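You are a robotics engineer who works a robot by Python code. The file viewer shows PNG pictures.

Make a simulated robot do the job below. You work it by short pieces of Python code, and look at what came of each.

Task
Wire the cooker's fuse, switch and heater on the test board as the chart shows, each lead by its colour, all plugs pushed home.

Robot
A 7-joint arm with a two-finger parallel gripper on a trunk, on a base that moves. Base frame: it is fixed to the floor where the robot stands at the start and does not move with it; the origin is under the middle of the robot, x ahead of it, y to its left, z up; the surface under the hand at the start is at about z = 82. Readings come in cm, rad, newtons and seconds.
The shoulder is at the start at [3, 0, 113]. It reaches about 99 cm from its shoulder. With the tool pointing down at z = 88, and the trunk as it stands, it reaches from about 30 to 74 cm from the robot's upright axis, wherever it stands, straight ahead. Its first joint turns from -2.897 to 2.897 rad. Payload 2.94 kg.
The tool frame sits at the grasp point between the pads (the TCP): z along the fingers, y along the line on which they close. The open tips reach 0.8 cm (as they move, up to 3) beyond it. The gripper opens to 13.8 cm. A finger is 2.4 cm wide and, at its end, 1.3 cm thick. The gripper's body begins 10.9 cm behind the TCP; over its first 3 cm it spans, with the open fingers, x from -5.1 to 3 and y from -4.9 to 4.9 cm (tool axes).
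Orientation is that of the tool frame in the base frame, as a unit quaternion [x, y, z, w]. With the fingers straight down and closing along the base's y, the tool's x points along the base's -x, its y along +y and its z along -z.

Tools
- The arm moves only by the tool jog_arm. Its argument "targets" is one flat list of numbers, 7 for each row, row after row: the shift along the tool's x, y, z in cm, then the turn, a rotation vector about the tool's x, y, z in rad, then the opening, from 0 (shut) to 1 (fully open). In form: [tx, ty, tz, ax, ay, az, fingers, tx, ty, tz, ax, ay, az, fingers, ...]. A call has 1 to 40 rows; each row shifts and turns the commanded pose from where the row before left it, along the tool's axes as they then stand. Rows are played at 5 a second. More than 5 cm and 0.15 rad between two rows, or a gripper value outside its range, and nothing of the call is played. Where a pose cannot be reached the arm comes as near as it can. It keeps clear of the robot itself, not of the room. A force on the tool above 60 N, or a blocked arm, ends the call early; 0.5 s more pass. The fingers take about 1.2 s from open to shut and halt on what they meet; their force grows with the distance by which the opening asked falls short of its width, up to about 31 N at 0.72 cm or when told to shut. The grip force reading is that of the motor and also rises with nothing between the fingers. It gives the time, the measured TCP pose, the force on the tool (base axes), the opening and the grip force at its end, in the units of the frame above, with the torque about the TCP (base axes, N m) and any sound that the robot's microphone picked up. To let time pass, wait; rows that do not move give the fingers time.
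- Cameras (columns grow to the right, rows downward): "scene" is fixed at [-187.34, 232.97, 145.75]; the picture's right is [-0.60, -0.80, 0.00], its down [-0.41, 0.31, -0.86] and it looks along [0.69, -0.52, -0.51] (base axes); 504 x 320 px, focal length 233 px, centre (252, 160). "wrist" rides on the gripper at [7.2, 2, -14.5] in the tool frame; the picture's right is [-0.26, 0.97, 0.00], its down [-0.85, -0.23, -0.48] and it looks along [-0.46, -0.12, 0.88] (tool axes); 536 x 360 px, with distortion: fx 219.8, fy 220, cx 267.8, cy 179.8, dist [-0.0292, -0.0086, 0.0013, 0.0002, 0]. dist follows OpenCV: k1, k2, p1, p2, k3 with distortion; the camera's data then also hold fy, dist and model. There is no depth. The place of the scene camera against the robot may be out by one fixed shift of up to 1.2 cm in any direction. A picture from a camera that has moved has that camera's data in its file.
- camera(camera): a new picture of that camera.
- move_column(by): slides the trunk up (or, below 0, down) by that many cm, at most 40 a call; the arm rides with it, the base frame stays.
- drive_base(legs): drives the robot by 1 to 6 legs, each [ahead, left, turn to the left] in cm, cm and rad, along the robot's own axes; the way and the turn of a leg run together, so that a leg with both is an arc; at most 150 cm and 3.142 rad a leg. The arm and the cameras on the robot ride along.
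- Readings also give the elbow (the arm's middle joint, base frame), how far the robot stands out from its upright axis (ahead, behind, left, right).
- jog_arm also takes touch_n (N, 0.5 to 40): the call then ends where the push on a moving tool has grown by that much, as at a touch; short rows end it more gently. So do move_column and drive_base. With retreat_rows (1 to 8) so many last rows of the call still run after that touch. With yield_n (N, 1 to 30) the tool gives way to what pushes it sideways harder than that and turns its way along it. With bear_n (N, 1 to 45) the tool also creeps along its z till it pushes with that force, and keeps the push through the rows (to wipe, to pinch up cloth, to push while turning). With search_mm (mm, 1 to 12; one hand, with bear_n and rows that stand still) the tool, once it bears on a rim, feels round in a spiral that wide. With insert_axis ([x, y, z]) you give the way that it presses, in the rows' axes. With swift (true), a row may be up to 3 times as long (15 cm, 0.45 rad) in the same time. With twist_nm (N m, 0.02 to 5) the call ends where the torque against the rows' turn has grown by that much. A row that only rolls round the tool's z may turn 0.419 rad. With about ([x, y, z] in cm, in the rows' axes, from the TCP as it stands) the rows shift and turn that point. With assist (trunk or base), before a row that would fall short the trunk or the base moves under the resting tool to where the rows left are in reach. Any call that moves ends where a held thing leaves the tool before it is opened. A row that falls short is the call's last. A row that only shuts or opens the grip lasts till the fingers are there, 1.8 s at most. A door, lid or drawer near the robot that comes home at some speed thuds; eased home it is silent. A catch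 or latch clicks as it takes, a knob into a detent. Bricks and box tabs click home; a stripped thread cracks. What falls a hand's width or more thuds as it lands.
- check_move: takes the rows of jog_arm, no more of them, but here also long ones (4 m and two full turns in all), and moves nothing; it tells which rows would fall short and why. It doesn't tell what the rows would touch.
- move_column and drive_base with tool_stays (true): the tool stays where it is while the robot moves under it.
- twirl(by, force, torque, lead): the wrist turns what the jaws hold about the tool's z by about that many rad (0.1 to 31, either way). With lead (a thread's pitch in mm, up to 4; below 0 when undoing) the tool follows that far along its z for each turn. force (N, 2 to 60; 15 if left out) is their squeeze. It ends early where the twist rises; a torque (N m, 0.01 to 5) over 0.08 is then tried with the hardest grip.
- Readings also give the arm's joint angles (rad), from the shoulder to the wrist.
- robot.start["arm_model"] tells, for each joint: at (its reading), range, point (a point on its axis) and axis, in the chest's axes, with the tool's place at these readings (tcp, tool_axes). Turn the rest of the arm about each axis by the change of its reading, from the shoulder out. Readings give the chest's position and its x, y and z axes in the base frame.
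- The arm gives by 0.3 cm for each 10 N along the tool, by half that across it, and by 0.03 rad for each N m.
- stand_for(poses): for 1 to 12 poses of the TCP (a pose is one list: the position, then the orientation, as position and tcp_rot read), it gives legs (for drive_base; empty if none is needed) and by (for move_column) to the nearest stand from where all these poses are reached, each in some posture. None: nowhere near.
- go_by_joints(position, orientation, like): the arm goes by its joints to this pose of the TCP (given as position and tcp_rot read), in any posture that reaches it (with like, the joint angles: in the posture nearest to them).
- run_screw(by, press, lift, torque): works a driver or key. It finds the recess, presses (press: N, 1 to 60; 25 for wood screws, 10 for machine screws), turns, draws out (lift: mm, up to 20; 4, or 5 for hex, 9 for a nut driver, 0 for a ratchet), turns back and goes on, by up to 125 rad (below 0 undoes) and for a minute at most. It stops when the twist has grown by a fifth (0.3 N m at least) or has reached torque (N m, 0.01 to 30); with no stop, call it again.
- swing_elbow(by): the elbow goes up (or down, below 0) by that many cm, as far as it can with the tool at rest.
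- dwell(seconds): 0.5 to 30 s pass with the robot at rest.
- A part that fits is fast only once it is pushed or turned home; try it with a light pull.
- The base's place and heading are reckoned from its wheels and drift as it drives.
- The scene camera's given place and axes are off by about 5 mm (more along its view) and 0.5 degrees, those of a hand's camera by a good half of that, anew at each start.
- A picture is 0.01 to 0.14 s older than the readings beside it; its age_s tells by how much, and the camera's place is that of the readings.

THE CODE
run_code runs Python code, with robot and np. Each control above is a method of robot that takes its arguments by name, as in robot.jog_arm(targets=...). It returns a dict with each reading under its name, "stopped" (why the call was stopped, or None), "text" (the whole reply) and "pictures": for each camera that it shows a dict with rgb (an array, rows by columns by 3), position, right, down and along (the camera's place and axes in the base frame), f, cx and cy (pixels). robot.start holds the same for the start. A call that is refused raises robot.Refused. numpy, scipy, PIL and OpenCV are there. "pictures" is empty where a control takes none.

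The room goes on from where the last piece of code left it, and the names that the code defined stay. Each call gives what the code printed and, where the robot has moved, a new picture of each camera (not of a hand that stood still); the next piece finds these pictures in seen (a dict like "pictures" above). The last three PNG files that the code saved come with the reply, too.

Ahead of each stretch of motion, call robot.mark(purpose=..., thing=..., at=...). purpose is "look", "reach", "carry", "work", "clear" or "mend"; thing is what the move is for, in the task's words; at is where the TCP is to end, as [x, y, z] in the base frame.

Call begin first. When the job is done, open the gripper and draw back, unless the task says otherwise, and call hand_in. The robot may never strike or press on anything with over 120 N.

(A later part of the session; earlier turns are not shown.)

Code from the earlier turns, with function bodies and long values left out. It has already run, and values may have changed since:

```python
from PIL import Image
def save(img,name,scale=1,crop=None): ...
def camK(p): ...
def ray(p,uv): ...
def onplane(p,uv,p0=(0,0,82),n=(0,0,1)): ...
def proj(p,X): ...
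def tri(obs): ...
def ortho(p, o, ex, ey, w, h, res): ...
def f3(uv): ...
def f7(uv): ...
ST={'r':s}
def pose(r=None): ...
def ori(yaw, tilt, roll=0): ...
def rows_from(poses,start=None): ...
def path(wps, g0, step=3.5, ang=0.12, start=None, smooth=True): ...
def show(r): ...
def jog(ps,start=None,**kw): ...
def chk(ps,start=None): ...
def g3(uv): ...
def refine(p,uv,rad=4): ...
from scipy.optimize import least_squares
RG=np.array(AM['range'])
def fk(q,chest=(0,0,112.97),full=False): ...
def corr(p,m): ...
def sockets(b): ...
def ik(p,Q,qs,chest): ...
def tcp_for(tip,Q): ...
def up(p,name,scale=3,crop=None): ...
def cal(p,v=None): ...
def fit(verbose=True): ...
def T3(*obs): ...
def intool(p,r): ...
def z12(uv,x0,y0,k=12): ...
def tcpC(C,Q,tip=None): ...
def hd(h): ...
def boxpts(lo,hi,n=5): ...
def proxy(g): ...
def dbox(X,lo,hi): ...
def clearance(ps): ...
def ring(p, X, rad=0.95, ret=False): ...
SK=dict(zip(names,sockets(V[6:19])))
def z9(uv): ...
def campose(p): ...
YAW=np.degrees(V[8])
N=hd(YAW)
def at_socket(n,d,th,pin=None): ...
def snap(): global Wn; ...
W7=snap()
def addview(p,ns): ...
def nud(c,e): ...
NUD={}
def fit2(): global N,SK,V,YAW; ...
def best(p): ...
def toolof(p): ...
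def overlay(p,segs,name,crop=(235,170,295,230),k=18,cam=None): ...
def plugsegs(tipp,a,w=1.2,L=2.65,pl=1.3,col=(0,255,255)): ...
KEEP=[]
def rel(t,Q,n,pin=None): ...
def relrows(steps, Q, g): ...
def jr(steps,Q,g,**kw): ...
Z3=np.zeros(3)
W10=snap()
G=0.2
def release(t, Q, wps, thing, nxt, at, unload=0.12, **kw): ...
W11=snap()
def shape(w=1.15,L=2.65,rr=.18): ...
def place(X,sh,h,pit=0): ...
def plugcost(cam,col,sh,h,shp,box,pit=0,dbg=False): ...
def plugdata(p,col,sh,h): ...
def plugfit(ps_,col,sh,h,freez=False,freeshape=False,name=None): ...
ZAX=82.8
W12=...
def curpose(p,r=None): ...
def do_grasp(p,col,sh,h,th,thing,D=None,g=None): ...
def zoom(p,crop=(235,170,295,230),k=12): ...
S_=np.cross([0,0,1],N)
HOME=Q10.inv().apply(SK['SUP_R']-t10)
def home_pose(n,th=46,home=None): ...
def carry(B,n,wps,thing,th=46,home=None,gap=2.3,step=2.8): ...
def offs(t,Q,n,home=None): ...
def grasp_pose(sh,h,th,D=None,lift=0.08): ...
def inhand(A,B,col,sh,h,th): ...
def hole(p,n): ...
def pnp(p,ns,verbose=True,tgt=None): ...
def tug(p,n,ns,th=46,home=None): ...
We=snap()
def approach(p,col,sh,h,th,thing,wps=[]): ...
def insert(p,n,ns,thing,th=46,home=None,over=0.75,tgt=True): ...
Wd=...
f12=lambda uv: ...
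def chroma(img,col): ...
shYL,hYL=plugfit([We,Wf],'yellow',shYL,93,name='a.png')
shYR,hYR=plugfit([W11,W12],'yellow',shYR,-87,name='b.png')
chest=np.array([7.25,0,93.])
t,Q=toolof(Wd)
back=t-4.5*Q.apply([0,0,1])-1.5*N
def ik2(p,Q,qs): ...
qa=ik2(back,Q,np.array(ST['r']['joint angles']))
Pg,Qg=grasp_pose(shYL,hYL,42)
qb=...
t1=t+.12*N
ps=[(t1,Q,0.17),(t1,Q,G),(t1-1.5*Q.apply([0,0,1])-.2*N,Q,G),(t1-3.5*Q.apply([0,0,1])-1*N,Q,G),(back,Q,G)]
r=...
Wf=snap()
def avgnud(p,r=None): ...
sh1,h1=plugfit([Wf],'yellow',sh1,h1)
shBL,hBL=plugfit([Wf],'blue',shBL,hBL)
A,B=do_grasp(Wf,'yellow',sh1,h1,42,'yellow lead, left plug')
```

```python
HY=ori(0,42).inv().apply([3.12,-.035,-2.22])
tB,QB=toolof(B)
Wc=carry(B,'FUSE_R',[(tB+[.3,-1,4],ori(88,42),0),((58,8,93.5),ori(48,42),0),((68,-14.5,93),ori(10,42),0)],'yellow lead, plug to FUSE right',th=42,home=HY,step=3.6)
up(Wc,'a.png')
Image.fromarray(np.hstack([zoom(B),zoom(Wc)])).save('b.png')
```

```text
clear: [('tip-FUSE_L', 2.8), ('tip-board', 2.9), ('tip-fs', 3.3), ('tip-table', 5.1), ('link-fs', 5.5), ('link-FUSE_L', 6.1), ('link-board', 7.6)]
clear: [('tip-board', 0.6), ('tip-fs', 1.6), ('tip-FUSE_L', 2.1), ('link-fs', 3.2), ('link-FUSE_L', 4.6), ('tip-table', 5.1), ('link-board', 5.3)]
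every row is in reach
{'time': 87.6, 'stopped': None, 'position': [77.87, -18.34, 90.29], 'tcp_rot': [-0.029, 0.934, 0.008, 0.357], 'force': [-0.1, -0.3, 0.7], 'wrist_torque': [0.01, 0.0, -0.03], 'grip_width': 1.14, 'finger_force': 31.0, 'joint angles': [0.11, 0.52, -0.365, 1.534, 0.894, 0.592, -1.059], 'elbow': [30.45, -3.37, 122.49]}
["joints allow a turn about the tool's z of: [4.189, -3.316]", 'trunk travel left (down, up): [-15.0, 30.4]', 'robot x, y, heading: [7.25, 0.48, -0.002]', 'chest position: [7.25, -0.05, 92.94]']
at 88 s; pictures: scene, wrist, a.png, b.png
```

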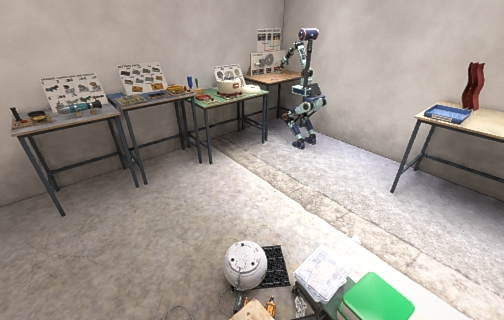

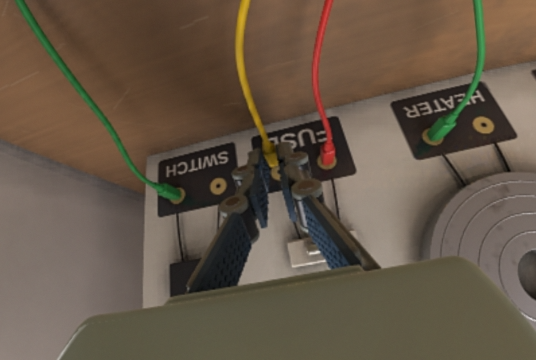

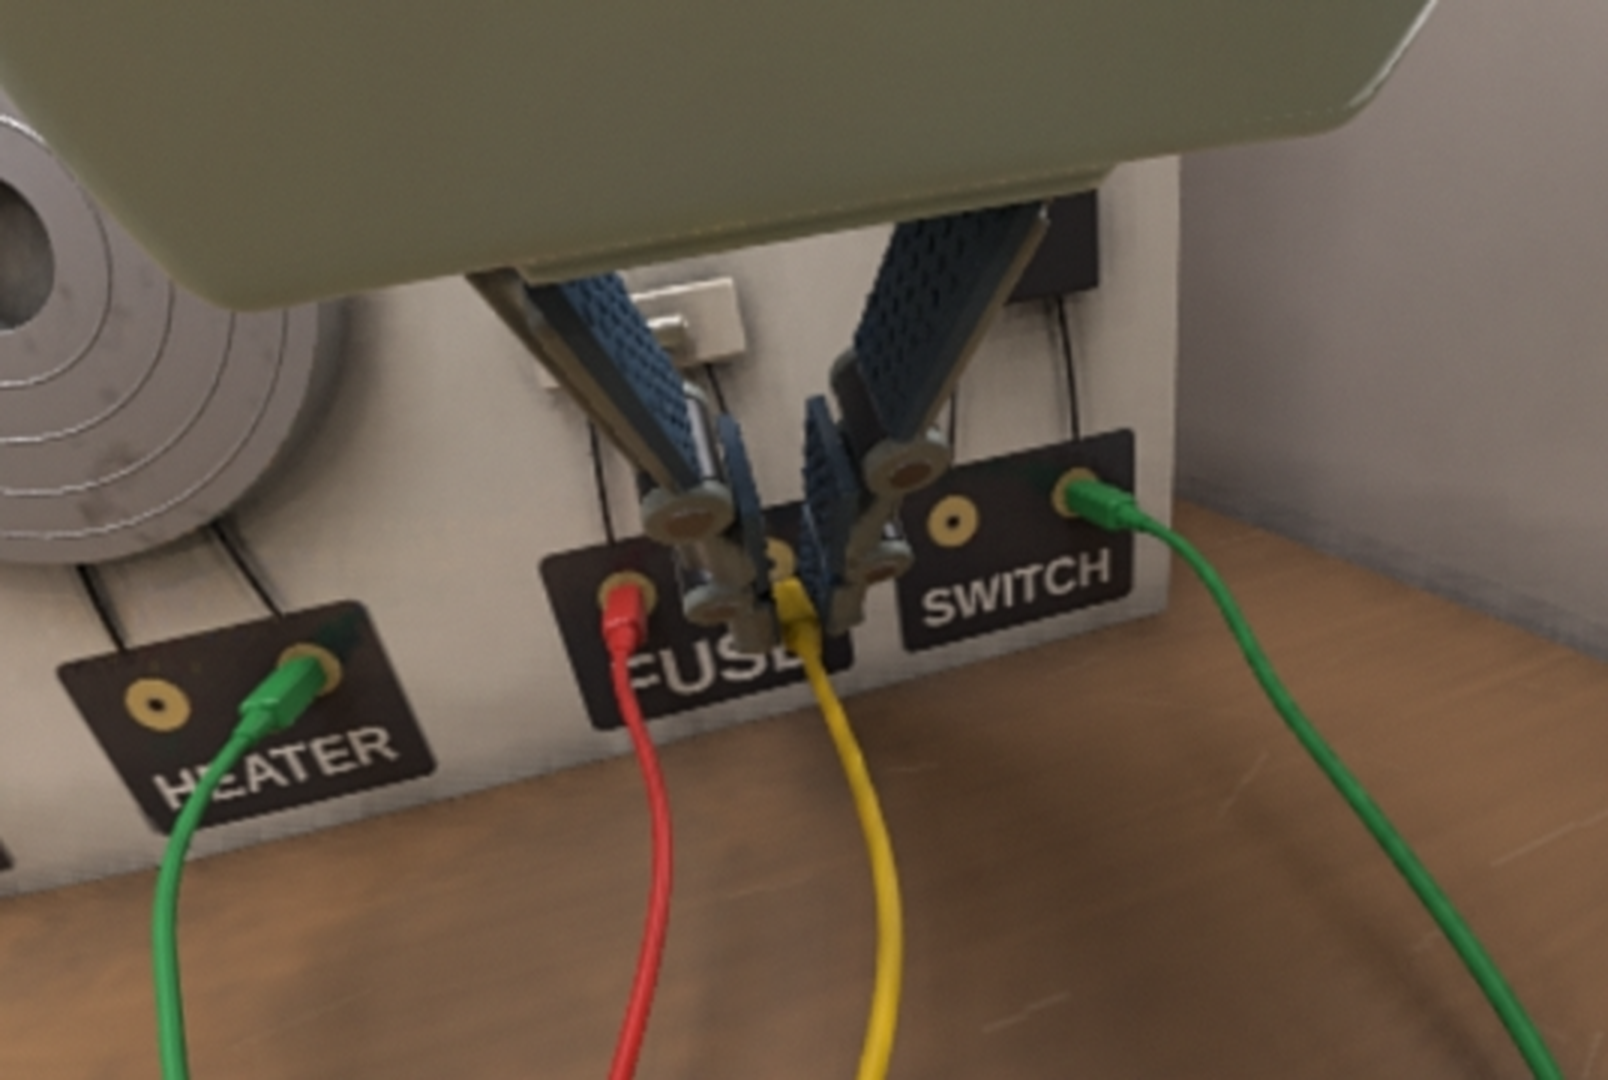

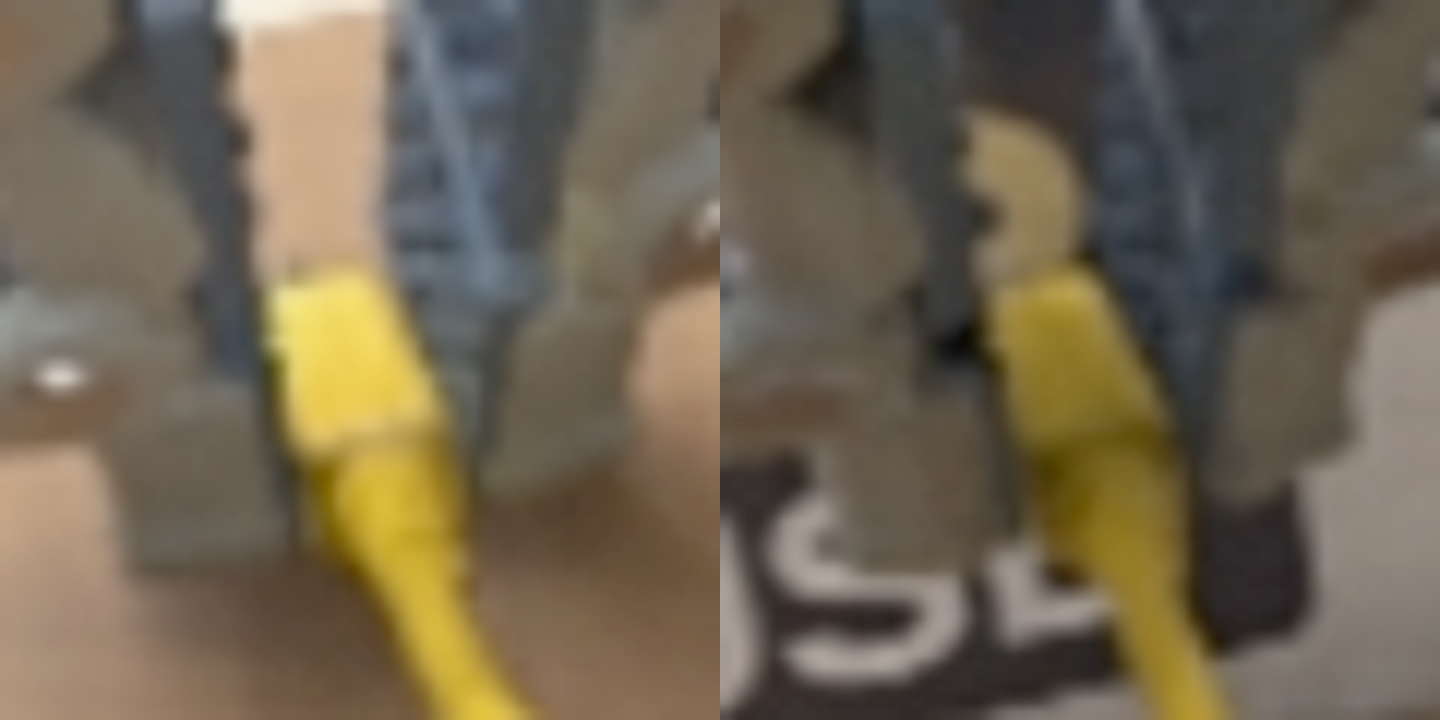

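```python
def pix(v):
    t,Q=toolof(Wc);return (np.array([535,359])-proj(best(Wc),t+Q.apply(v))[0]-[235,170]+.5)*12
def toppix(v,th): return pix(v+ori(0,th).inv().apply([0,0,.5])),pix(v+ori(0,th).inv().apply([-2.7,0,.5]))
print('red1 (325,455)',toppix(HOME,46))
print('green2 (283,450)',toppix(ori(0,40).inv().apply([3.097+.053,-.035,-2.366-.021]),40))
print('yellow (275,440)',toppix(HY,42))
ns=['HEAT_L','SW_L']
d=toppix(HY,42)[0][1]-275-(toppix(ori(0,40).inv().apply([3.15,-.035,-2.387]),40)[0][1]-283);print('px12 off',d)
dz=float(np.clip(d/12*0.095*.7,-.1,.1));HY=HY+ori(0,42).inv().apply([0,0,dz]);print(dz)
Wd,ok=insert(Wc,'FUSE_R',ns,'yellow lead, plug into FUSE right',42,HY,tgt=False)
if ok: Wd=tug(Wd,'FUSE_R',ns,42,HY)
Image.fromarray(np.hstack([zoom(Wc),zoom(Wd)])).save('b.png')
```

```text
red1 (325,455) (array([317.11 , 325.038]), array([380.645, 456.384]))
green2 (283,450) (array([306.973, 282.926]), array([376.292, 445.091]))
yellow (275,440) (array([307.675, 280.91 ]), array([375.097, 431.469]))
px12 off 5.983949772818278
0.03316105499103462
nudge [-0.104  0.037  0.004] [-0.021  0.096  0.33 ] rms 0.0051943205523796235
offset [-2.462 -0.11  -0.06 ]
{'time': 89.1, 'stopped': None, 'position': [79.44, -18.05, 90.43], 'tcp_rot': [-0.029, 0.935, 0.015, 0.353], 'force': [-3.7, 0.8, -1.0], 'wrist_torque': [0.04, 0.13, 0.04], 'grip_width': 1.14, 'finger_force': 31.1, 'joint angles': [0.108, 0.565, -0.372, 1.456, 0.874, 0.634, -1.009], 'elbow': [31.99, -3.81, 122.0]}
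["joints allow a turn about the tool's z of: [4.189, -3.316]", 'trunk travel left (down, up): [-15.0, 30.4]', 'robot x, y, heading: [7.25, 0.48, -0.002]', 'chest position: [7.25, -0.05, 92.94]']
nudge [-0.127 -0.076  0.131] [ 1.511 -0.086 -0.661] rms 0.02627039631409421
entered [-0.993  0.003  0.12 ]
{'time': 91.0, 'stopped': None, 'position': [80.2, -18.03, 90.47], 'tcp_rot': [-0.028, 0.937, 0.016, 0.348], 'force': [-17.7, 1.7, 0.4], 'wrist_torque': [0.06, 0.35, 0.08], 'grip_width': 1.14, 'finger_force': 30.3, 'joint angles': [0.103, 0.597, -0.382, 1.403, 0.855, 0.661, -0.969], 'elbow': [32.55, -3.64, 121.38]}
["joints allow a turn about the tool's z of: [4.189, -3.316]", 'trunk travel left (down, up): [-15.0, 30.4]', 'robot x, y, heading: [7.24, 0.48, -0.002]', 'chest position: [7.03, -0.05, 93.1]', 'heard: snap']
nudge [-0.065 -0.06   0.011] [ 1.292  0.126 -0.726] rms 0.023510691180429352
offset [-0.115 -0.015  0.103]
{'time': 92.1, 'stopped': None, 'position': [80.19, -18.05, 90.41], 'tcp_rot': [-0.027, 0.934, 0.015, 0.356], 'force': [1.4, 0.9, -2.9], 'wrist_torque': [0.02, 0.05, 0.05], 'grip_width': 1.14, 'finger_force': 30.5, 'joint angles': [0.113, 0.579, -0.365, 1.435, 0.878, 0.632, -1.002], 'elbow': [32.39, -3.95, 121.6]}
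['mean force: [0.59, 1.23, -2.97]', "joints allow a turn about the tool's z of: [4.189, -3.316]", 'trunk travel left (down, up): [-15.0, 30.4]', 'robot x, y, heading: [7.26, 0.48, -0.002]', 'chest position: [7.33, -0.06, 93.12]']
nudge [-0.051 -0.07   0.112] [ 0.446 -0.167 -0.338] rms 0.010261978399522849
after pull [-0.118 -0.012  0.092]
at 92 s; pictures: scene, wrist, b.png
```

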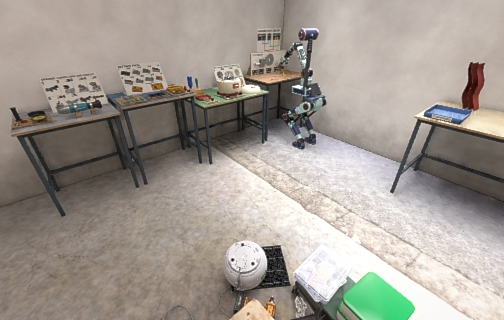

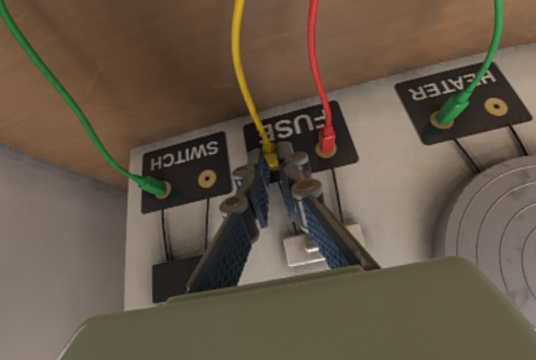

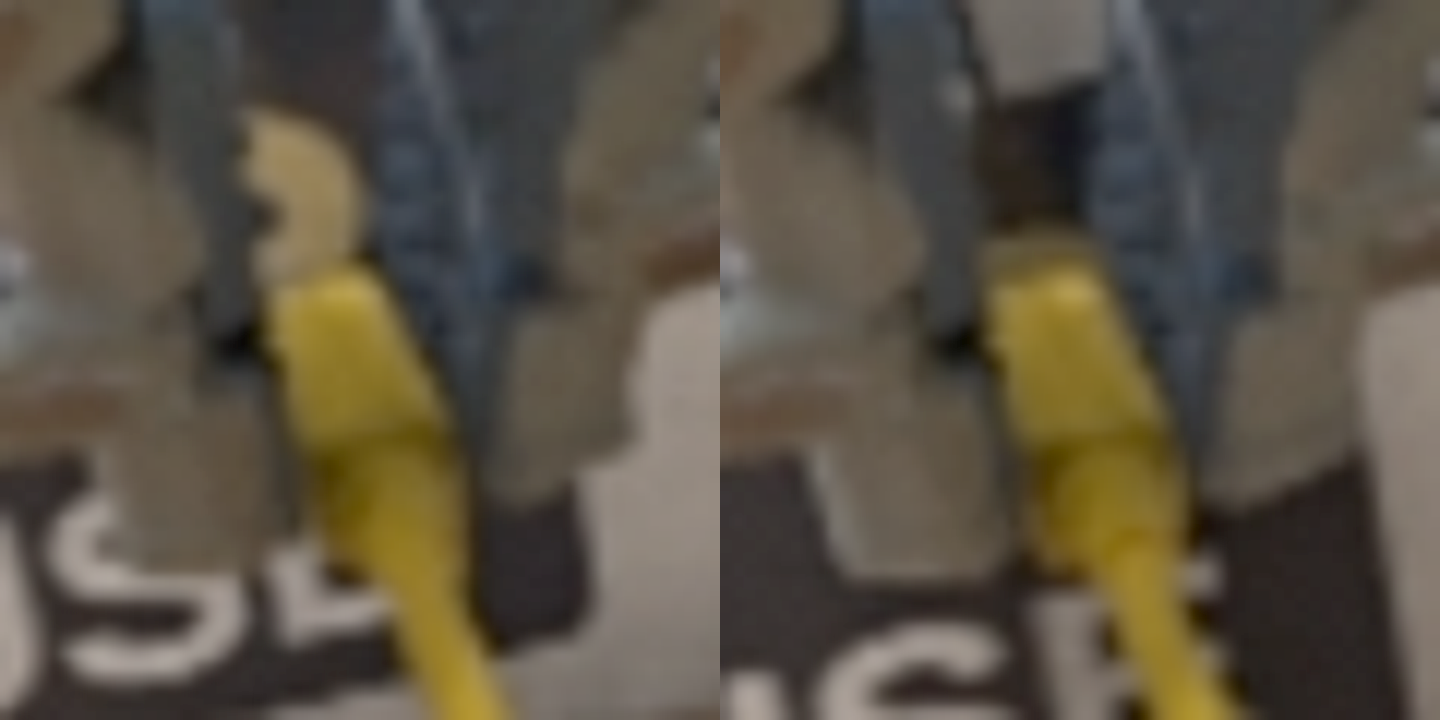

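```python
def tug(p,n,ns,th=46,home=None):
    Qh=ori(YAW,th);f=-np.array(ST['r']['force'])@N
    d=max(f,0)/20.5+0.19
    r=jr([-d*.55*N,-d*.35*N,-d*.1*N,Z3,Z3],Qh,0)
    q=snap();t,Q=pnp(q,ns);print('after pull',offs(t,Q,n,home));return q
r=jr([-.15*N+[0,0,-.04],Z3,Z3],ori(YAW,42),0)
Wd=snap();t,Q=pnp(Wd,ns);o=offs(t,Q,'FUSE_R',HY);print(o)
if o[0]>-.2:
    PLUGGED=['SUP_R','FUSE_L','SW_R','HEAT_R','FUSE_R']
    Pg,Qg=grasp_pose(shYR,hYR,42)
    r=release(t,Q,[((67,-22,95),ori(-30,42),G),(Pg+[0,0.3,4.5],Qg,G)],'yellow lead, plug in FUSE right','yellow lead, right plug',Pg,unload=.15)
    Wf=snap();avgnud(Wf);up(Wf,'a.png')
```

```text
{'time': 92.8, 'stopped': None, 'position': [80.18, -18.05, 90.4], 'tcp_rot': [-0.028, 0.933, 0.015, 0.358], 'force': [3.7, 1.7, -3.4], 'wrist_torque': [0.06, 0.01, 0.07], 'grip_width': 1.14, 'finger_force': 31.1, 'joint angles': [0.115, 0.578, -0.36, 1.438, 0.883, 0.627, -1.011], 'elbow': [32.2, -3.83, 121.59]}
['mean force: [3.48, 1.37, -2.1]', "joints allow a turn about the tool's z of: [4.189, -3.316]", 'trunk travel left (down, up): [-15.0, 30.4]', 'robot x, y, heading: [7.26, 0.48, -0.002]', 'chest position: [7.34, -0.06, 93.12]']
nudge [-0.126 -0.012 -0.047] [ 1.894  0.35  -0.618] rms 0.029713213110176835
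[-0.135 -0.     0.098]
clear: [('tip-FUSE_R', 3.5), ('tip-FUSE_L', 4.2), ('tip-table', 4.3), ('tip-fs', 4.6), ('tip-board', 6.7), ('tip-SW_R', 7.9), ('link-fs', 8.9)]
every row is in reach
{'time': 97.2, 'stopped': None, 'position': [53.79, -31.78, 89.57], 'tcp_rot': [0.653, 0.668, -0.248, 0.256], 'force': [-0.4, -0.2, 0.7], 'wrist_torque': [0.04, 0.0, -0.01], 'grip_width': 2.8, 'finger_force': 0.1, 'joint angles': [-0.686, 0.846, -1.473, 1.854, 0.363, 0.719, 0.803], 'elbow': [33.6, 14.52, 116.7]}
["joints allow a turn about the tool's z of: [2.793, -4.712]", 'trunk travel left (down, up): [-15.0, 30.4]', 'robot x, y, heading: [7.25, 0.48, -0.002]', 'chest position: [7.29, -0.07, 93.11]']
at 97 s; pictures: scene, wrist, a.png
```

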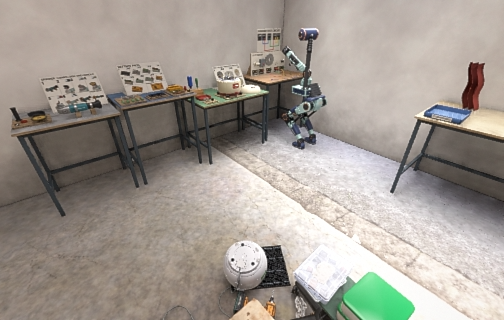

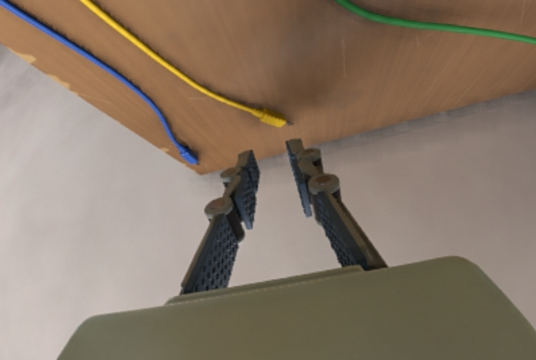

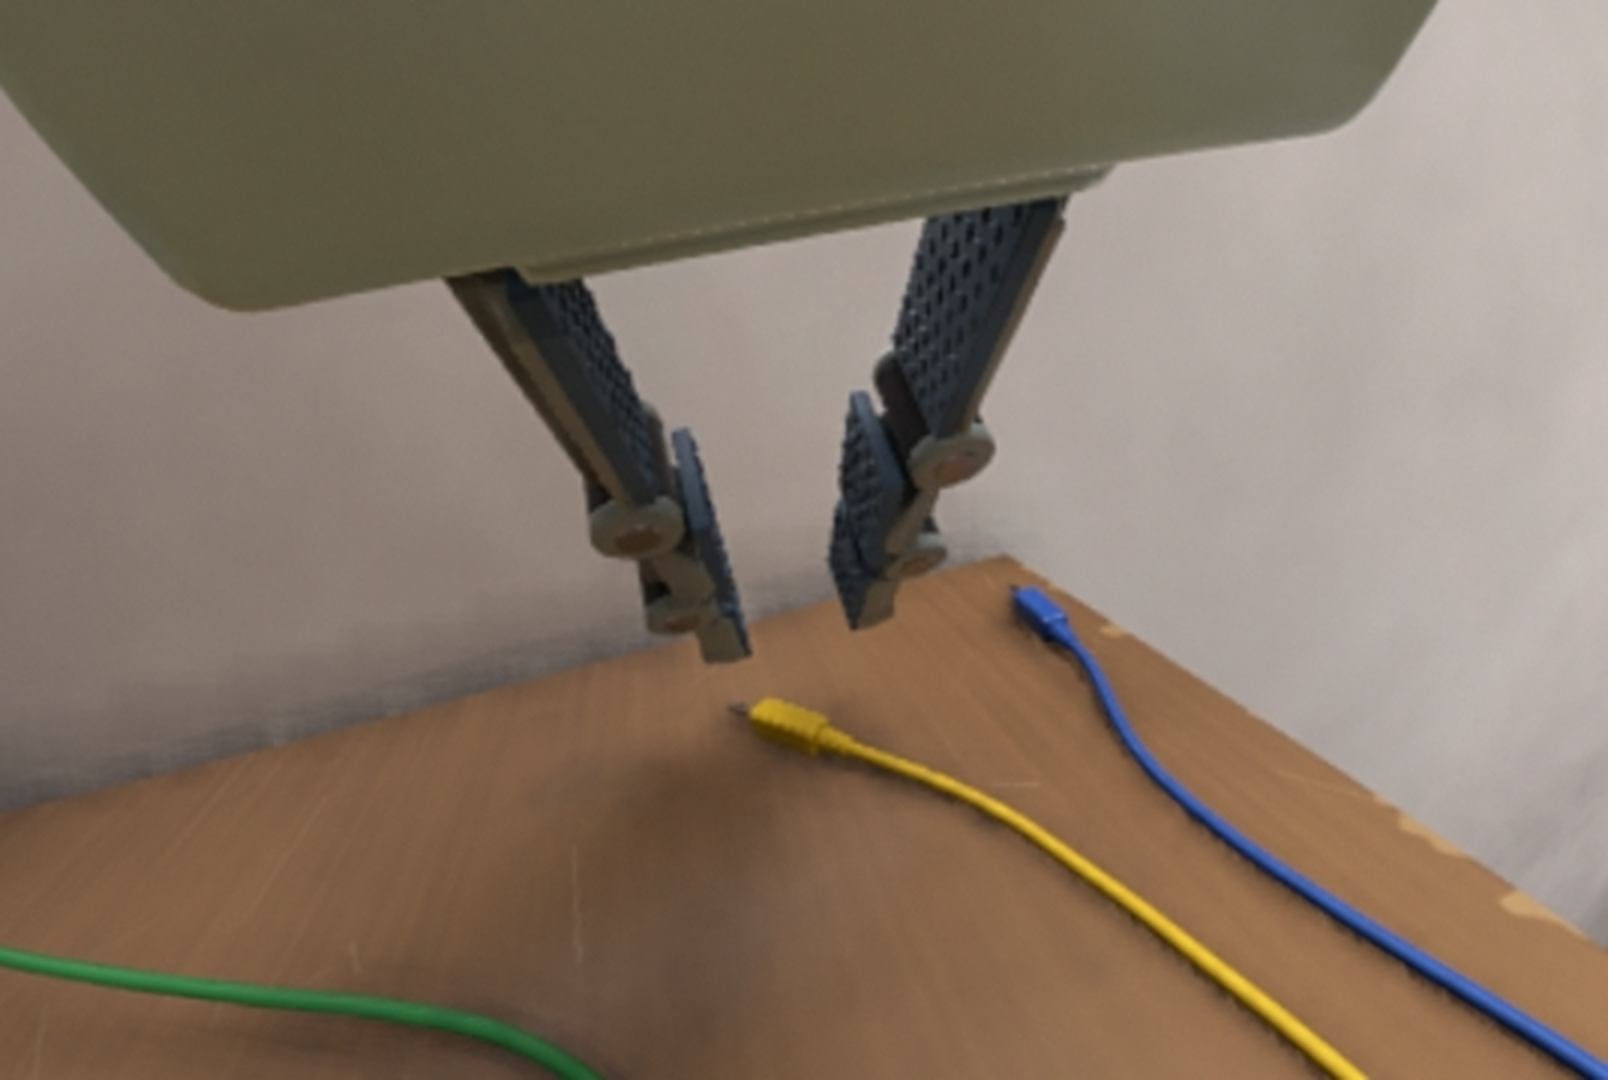

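```python
a,b=onplane(best(Wf),[g3((755,714)),g3((850,746))],(0,0,ZAX));print(a,b)
sh1,h1=plugfit([Wf],'yellow',a,np.degrees(np.arctan2(*(a-b)[1::-1])),name='b.png')
a,b=onplane(best(Wf),[g3((1022,596)),g3((1068,638))],(0,0,ZAX))
shBR,hBR=plugfit([Wf],'blue',a,np.degrees(np.arctan2(*(a-b)[1::-1])),name='c.png')
Image.fromarray(ortho(best(Wf),(70,-10,82.55),(0,-1,0),(-1,0,0),38,34,25)).save('a.png')
```

```text
[ 55.53  -35.752  82.8  ] [ 52.882 -32.888  82.8  ]
yellow shoulder [ 55.385 -35.701  82.8  ] heading -48.9 shape [1.02 2.7 ] cost 6.0
blue shoulder [ 43.968 -39.028  82.8  ] heading -93.2 shape [1.02 2.7 ] cost 32.3
at 97 s; pictures: b.png, c.png, a.png
```

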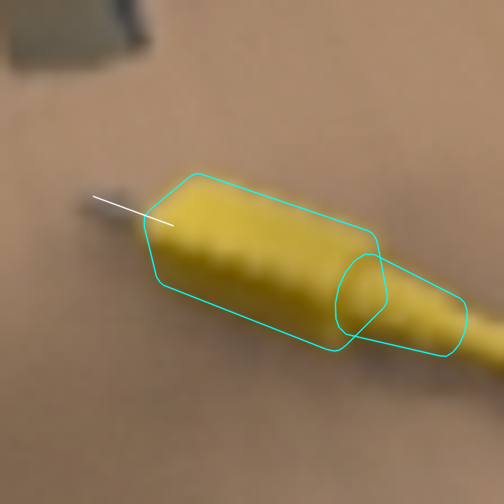

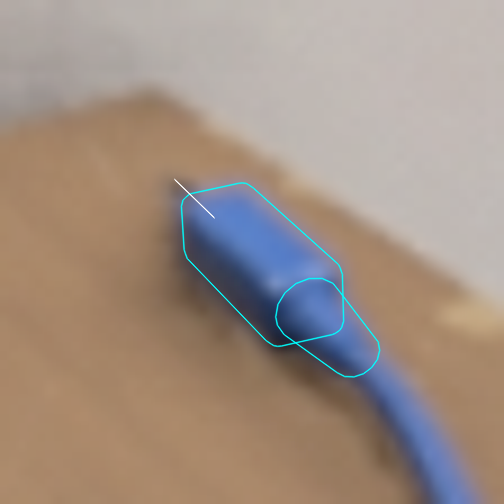

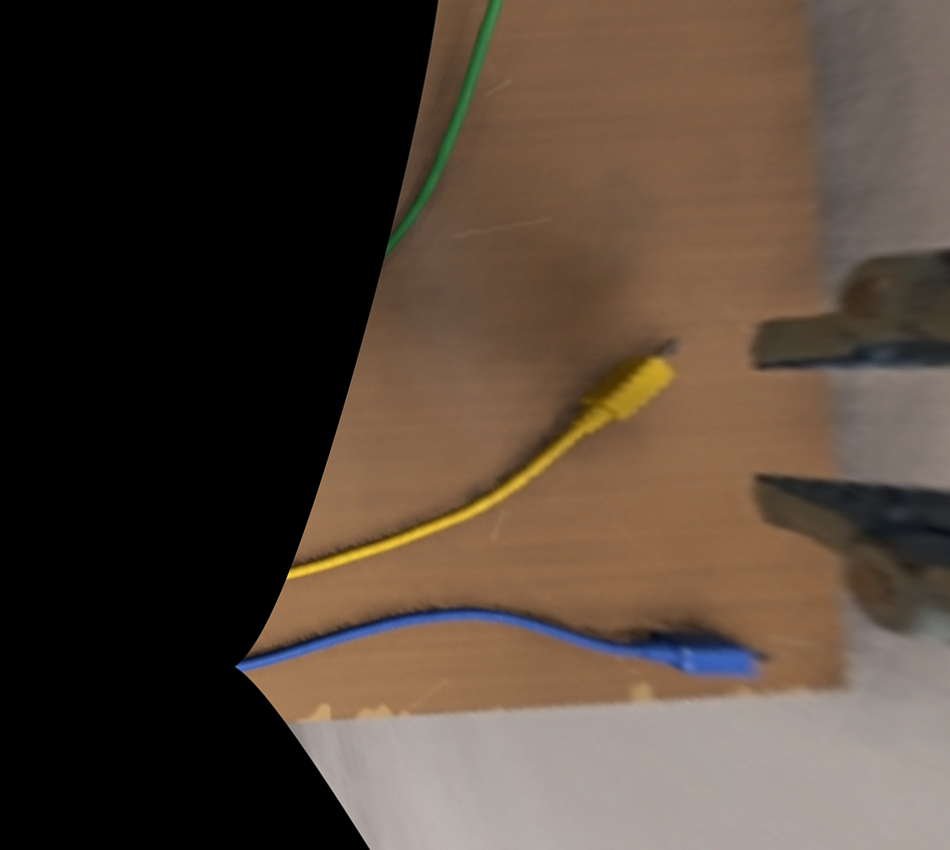

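```python
st=toolof(Wf);Pg,Qg=grasp_pose(sh1,h1,42)
ps=path([(Pg+[0,0,2.2],Qg,G)],G,start=st);clearance(ps);c=chk(ps+[(Pg,Qg,G)],st)
if 'every row' in c['text']:
    robot.mark(purpose='reach',thing='yellow lead, right plug',at=[float(x) for x in Pg])
    jog(ps,st);Wg=snap();avgnud(Wg)
    sh2,h2=plugfit([Wg],'yellow',sh1,h1,name='b.png')
    if np.linalg.norm(sh2-sh1)<.6:
        sh2=(2*sh2+sh1)/3;h2=(h1+h2)/2
        A,B=do_grasp(Wg,'yellow',sh2,h2,42,'yellow lead, right plug')
        avgnud(A);avgnud(B)
        HY=inhand(A,B,'yellow',sh2,h2,42)
        Image.fromarray(np.hstack([zoom(A),zoom(B)])).save('a.png')
```

```text
clear: [('tip-table', 2.0), ('link-table', 7.4), ('cam-table', 8.7), ('tip-wall', 10.6), ('body-table', 11.0), ('link-wall', 13.1), ('body-wall', 14.0)]
every row is in reach
{'time': 98.9, 'stopped': None, 'position': [53.31, -33.16, 87.35], 'tcp_rot': [0.382, 0.851, -0.15, 0.329], 'force': [-0.3, -0.5, -0.5], 'wrist_torque': [0.03, -0.01, 0.03], 'grip_width': 2.8, 'finger_force': 0.0, 'joint angles': [-0.4, 0.248, -1.059, 2.169, 0.183, 0.131, 0.108], 'elbow': [21.07, 1.08, 127.7]}
["joints allow a turn about the tool's z of: [3.84, -4.189]", 'trunk travel left (down, up): [-15.0, 30.4]', 'robot x, y, heading: [7.25, 0.48, -0.002]', 'chest position: [7.3, -0.05, 93.11]']
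yellow shoulder [ 55.416 -35.727  82.8  ] heading -47.1 shape [1.02 2.7 ] cost 6.5
{'time': 100.5, 'stopped': None, 'position': [53.21, -33.52, 84.97], 'tcp_rot': [0.382, 0.853, -0.143, 0.326], 'force': [-1.5, -0.4, 1.3], 'wrist_torque': [-0.05, 0.01, 0.0], 'grip_width': 2.8, 'finger_force': 0.7, 'joint angles': [-0.19, 0.26, -0.848, 2.185, 0.23, 0.072, 0.049], 'elbow': [21.99, -0.63, 127.32]}
["joints allow a turn about the tool's z of: [4.014, -4.363]", 'trunk travel left (down, up): [-15.0, 30.4]', 'robot x, y, heading: [7.25, 0.48, -0.002]', 'chest position: [7.28, -0.06, 93.11]']
at [ 53.263 -33.511  84.998] aim [ 53.347 -33.431  85.043]
{'time': 101.4, 'stopped': None, 'position': [53.21, -33.36, 84.86], 'tcp_rot': [0.381, 0.853, -0.145, 0.326], 'force': [-0.4, -0.7, 0.4], 'wrist_torque': [0.0, -0.02, -0.01], 'grip_width': 1.14, 'finger_force': 30.9, 'joint angles': [-0.194, 0.262, -0.852, 2.187, 0.23, 0.07, 0.051], 'elbow': [22.03, -0.39, 127.23]}
['mean force: [-0.49, -0.36, 0.75]', "joints allow a turn about the tool's z of: [4.014, -4.363]", 'trunk travel left (down, up): [-15.0, 30.4]', 'robot x, y, heading: [7.25, 0.48, -0.002]', 'chest position: [7.29, -0.06, 93.11]']
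at [ 53.345 -33.479  84.911]
yellow shoulder [ 55.161 -35.382  82.8  ] heading -47.7 shape [1.02 2.7 ] cost 6.1
in hand (along,side,up): from picture [ 2.734  0.128 -2.129] from poses [ 3.185  0.07  -2.095]
home [ 3.04  -0.035 -2.172]
at 101 s; pictures: scene, wrist, b.png, c.png, a.png
```

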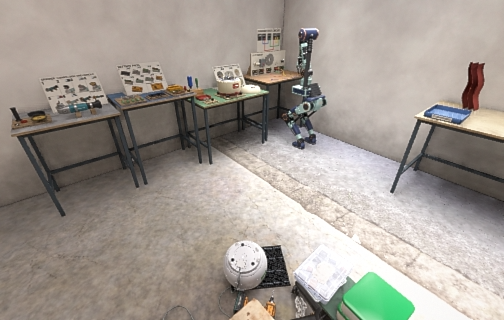

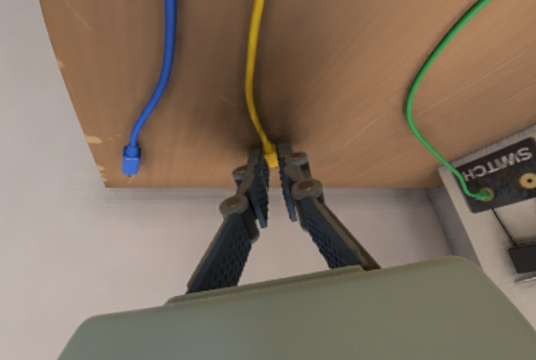

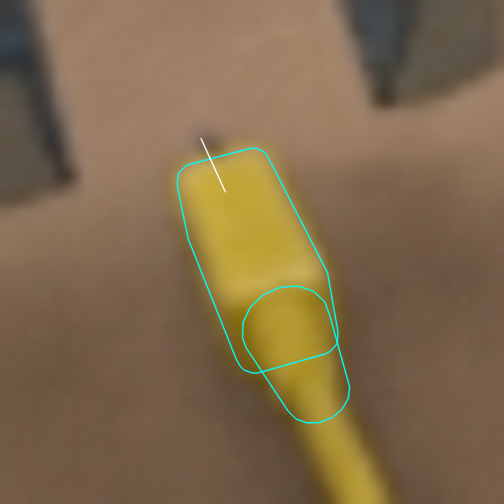

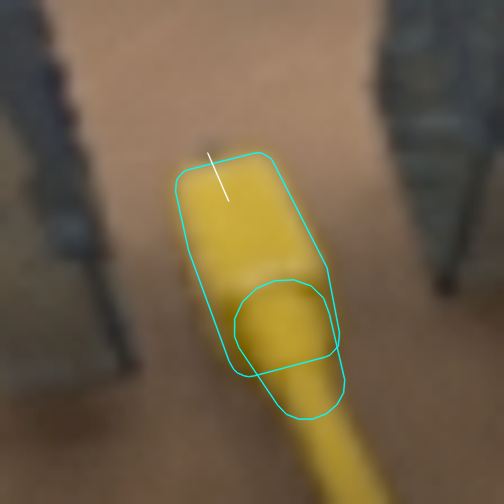

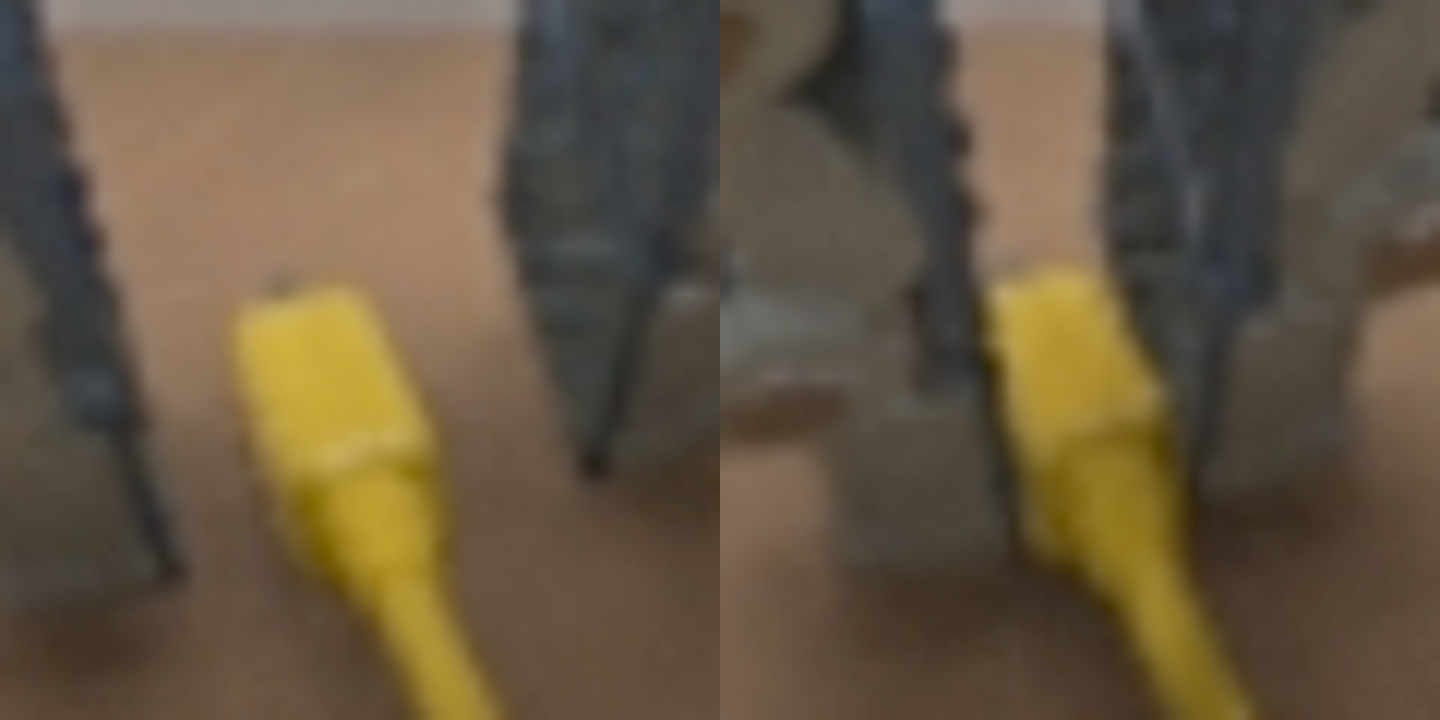

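```python
HY=ori(0,42).inv().apply([3.22,-.035,-2.25])
tB,QB=toolof(B)
Wc=carry(B,'SW_L',[(tB+[.8,.5,4],ori(-44,42),0),((65,-27,92.5),ori(-12,42),0)],'yellow lead, plug to SWITCH left',th=42,home=HY,step=3.2)
up(Wc,'a.png')
Image.fromarray(np.hstack([zoom(B),zoom(Wc)])).save('b.png')
```

```text
clear: [('tip-SW_R', 2.4), ('tip-board', 3.0), ('tip-fs', 3.3), ('tip-FUSE_R', 4.8), ('tip-table', 5.1), ('link-fs', 5.6), ('link-SW_R', 6.2)]
clear: [('tip-board', 0.7), ('tip-fs', 1.6), ('tip-SW_R', 1.9), ('link-fs', 3.3), ('tip-FUSE_R', 4.0), ('link-SW_R', 4.7), ('link-FUSE_R', 5.0)]
every row is in reach
{'time': 104.1, 'stopped': None, 'position': [78.47, -25.12, 90.56], 'tcp_rot': [-0.027, 0.933, 0.012, 0.358], 'force': [-0.5, 0.5, 0.0], 'wrist_torque': [-0.05, -0.02, -0.03], 'grip_width': 1.14, 'finger_force': 30.8, 'joint angles': [0.34, 0.599, -0.22, 1.375, 0.82, 0.677, -1.066], 'elbow': [31.54, -8.25, 120.93]}
["joints allow a turn about the tool's z of: [4.189, -3.142]", 'trunk travel left (down, up): [-15.0, 30.4]', 'robot x, y, heading: [7.25, 0.48, -0.002]', 'chest position: [7.25, -0.01, 92.85]']
at 104 s; pictures: scene, wrist, a.png, b.png
```

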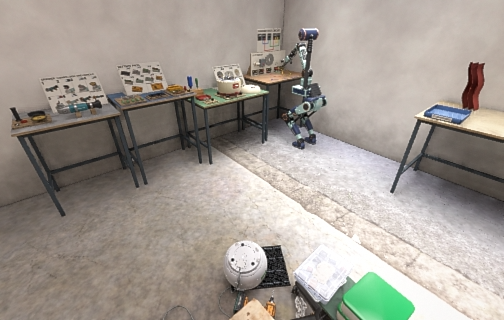

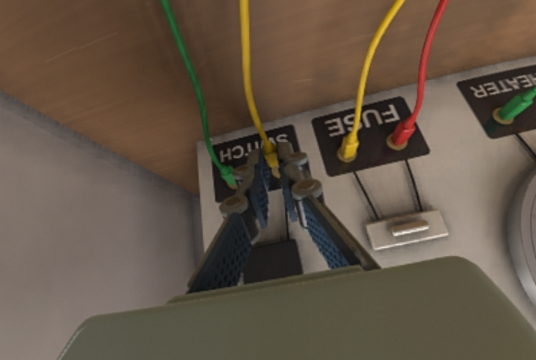

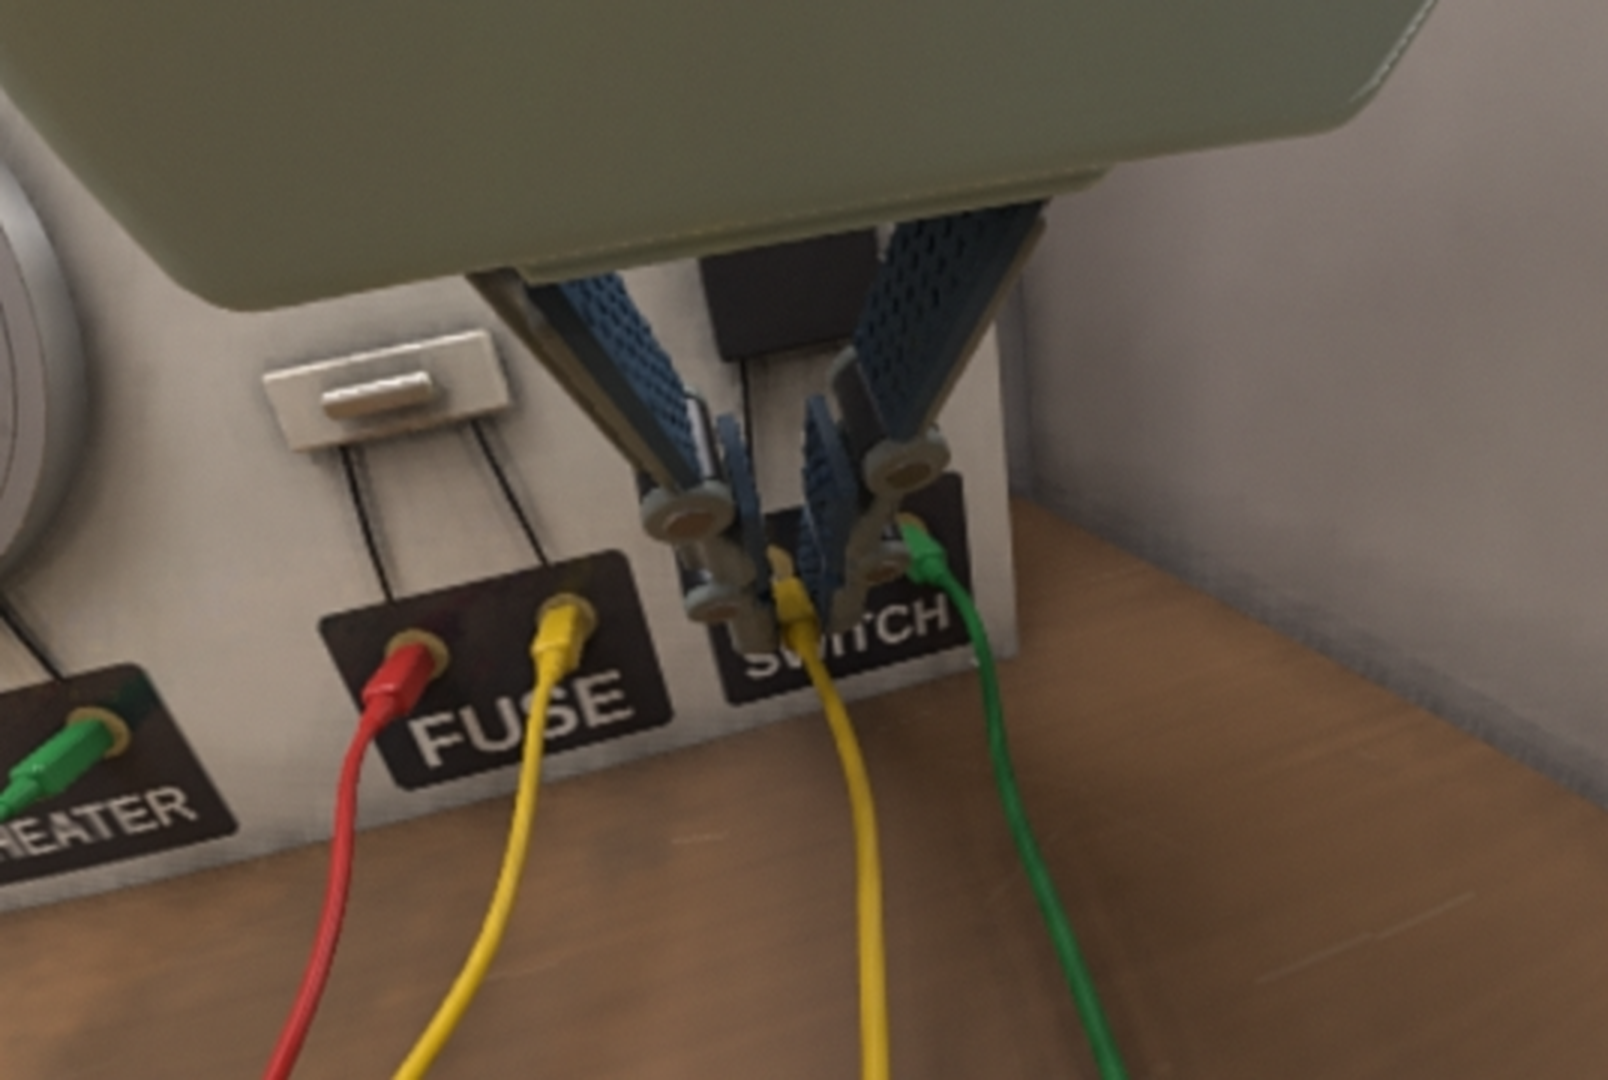

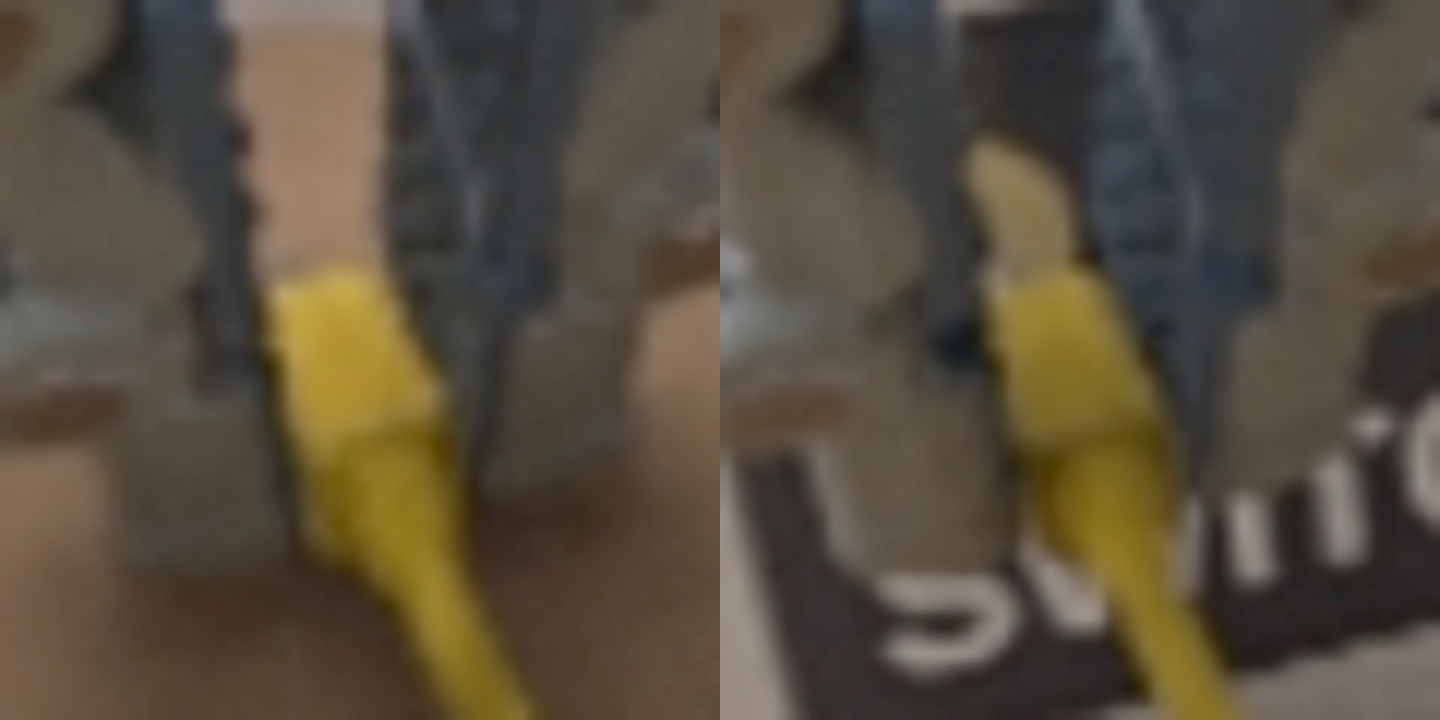

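```python
from scipy.ndimage import map_coordinates
EX=-S_ # along the board, to the right
PL={k:(SK[k+'_L']+SK[k+'_R'])/2 for k in('LAMP','SUP','HEAT','FUSE','SW')}
Image.fromarray(np.vstack([ortho(best(W7),PL['HEAT']-7*EX+[0,0,4],EX,(0,0,-1),40,11,30),ortho(best(Wc),PL['HEAT']-7*EX+[0,0,4],EX,(0,0,-1),40,11,30)])).save('a.png')
def edgepts(p,k,E,span=.45):
    cam=best(p);img=p['rgb'].astype(float);lum=(img/255.)@[.3,.5,.2];out=[]
    U=np.array([0,0,1.])
    for e,(nrm,tan,rng) in enumerate([(-EX,U,(-4.2,1.5)),(EX,U,(-4.2,1.5)),(U,EX,(-3.9,3.9)),(-U,EX,(-3.9,3.9))]):
        for u in np.arange(rng[0],rng[1],.3):
            ss=np.linspace(-span,span,37);X=PL[k]+nrm*(E[e]+ss[:,None])+tan*u;uv=proj(cam,X)
            if uv.min()<3 or uv[:,0].max()>532 or uv[:,1].max()>255: continue
            v=map_coordinates(lum,uv[:,::-1].T,order=1);c=np.array([map_coordinates(img[...,i],uv[:,::-1].T,order=1) for i in range(3)]).T
            lo,hi=v[:6].mean(),v[-6:].mean()
            sat=(c.max(1)-c.min(1))/(c.max(1)+20)
            if hi<lo*1.9 or hi-lo<.15 or sat.max()>.25 or v[:9].std()>.02 or v[-7:].std()>.03: continue
            i=np.argmax(v>(lo+hi)/2);s_=np.interp((lo+hi)/2,v[i-1:i+1],ss[i-1:i+1])
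            out.append((e,u,E[e]+s_,proj(cam,PL[k]+nrm*(E[e]+s_)+tan*u)[0],nrm))
    return out
refs=[W7,W10]+[p for p in {id(p):p for p in KEEP}.values() if id(p) in NUD and p['along'][0]>.85 and p['position'][0]>60 and p is not Wc and np.any(NUD[id(p)][3:]) and p is not W10]
print(len(refs))
EG={}
for k in PL:
    E=np.array([4.55,4.55,2.15,4.9]) 
    for it,span in enumerate((.8,.45)):
        o=[x for p in refs for x in edgepts(p,k,E,span)]
        E=np.array([np.median([x[2] for x in o if x[0]==e] or [E[e]]) for e in range(4)])
    EG[k]=E;print(k,E,[(sum(x[0]==e for x in o),round(float(np.std([x[2] for x in o if x[0]==e] or [0])),3)) for e in range(4)])
```

```text
21
LAMP [4.766 4.815 1.986 4.808] [(73, 0.013), (109, 0.016), (84, 0.025), (127, 0.02)]
SUP [4.787 4.786 1.998 4.809] [(148, 0.018), (129, 0.014), (9, 0.014), (201, 0.018)]
HEAT [4.801 4.822 2.003 4.812] [(319, 0.009), (320, 0.012), (160, 0.022), (443, 0.018)]
FUSE [4.83  4.846 2.017 4.811] [(334, 0.01), (346, 0.014), (367, 0.017), (470, 0.021)]
SW [4.816 4.83  2.019 4.817] [(332, 0.009), (215, 0.021), (366, 0.023), (439, 0.021)]
at 104 s; pictures: a.png
```

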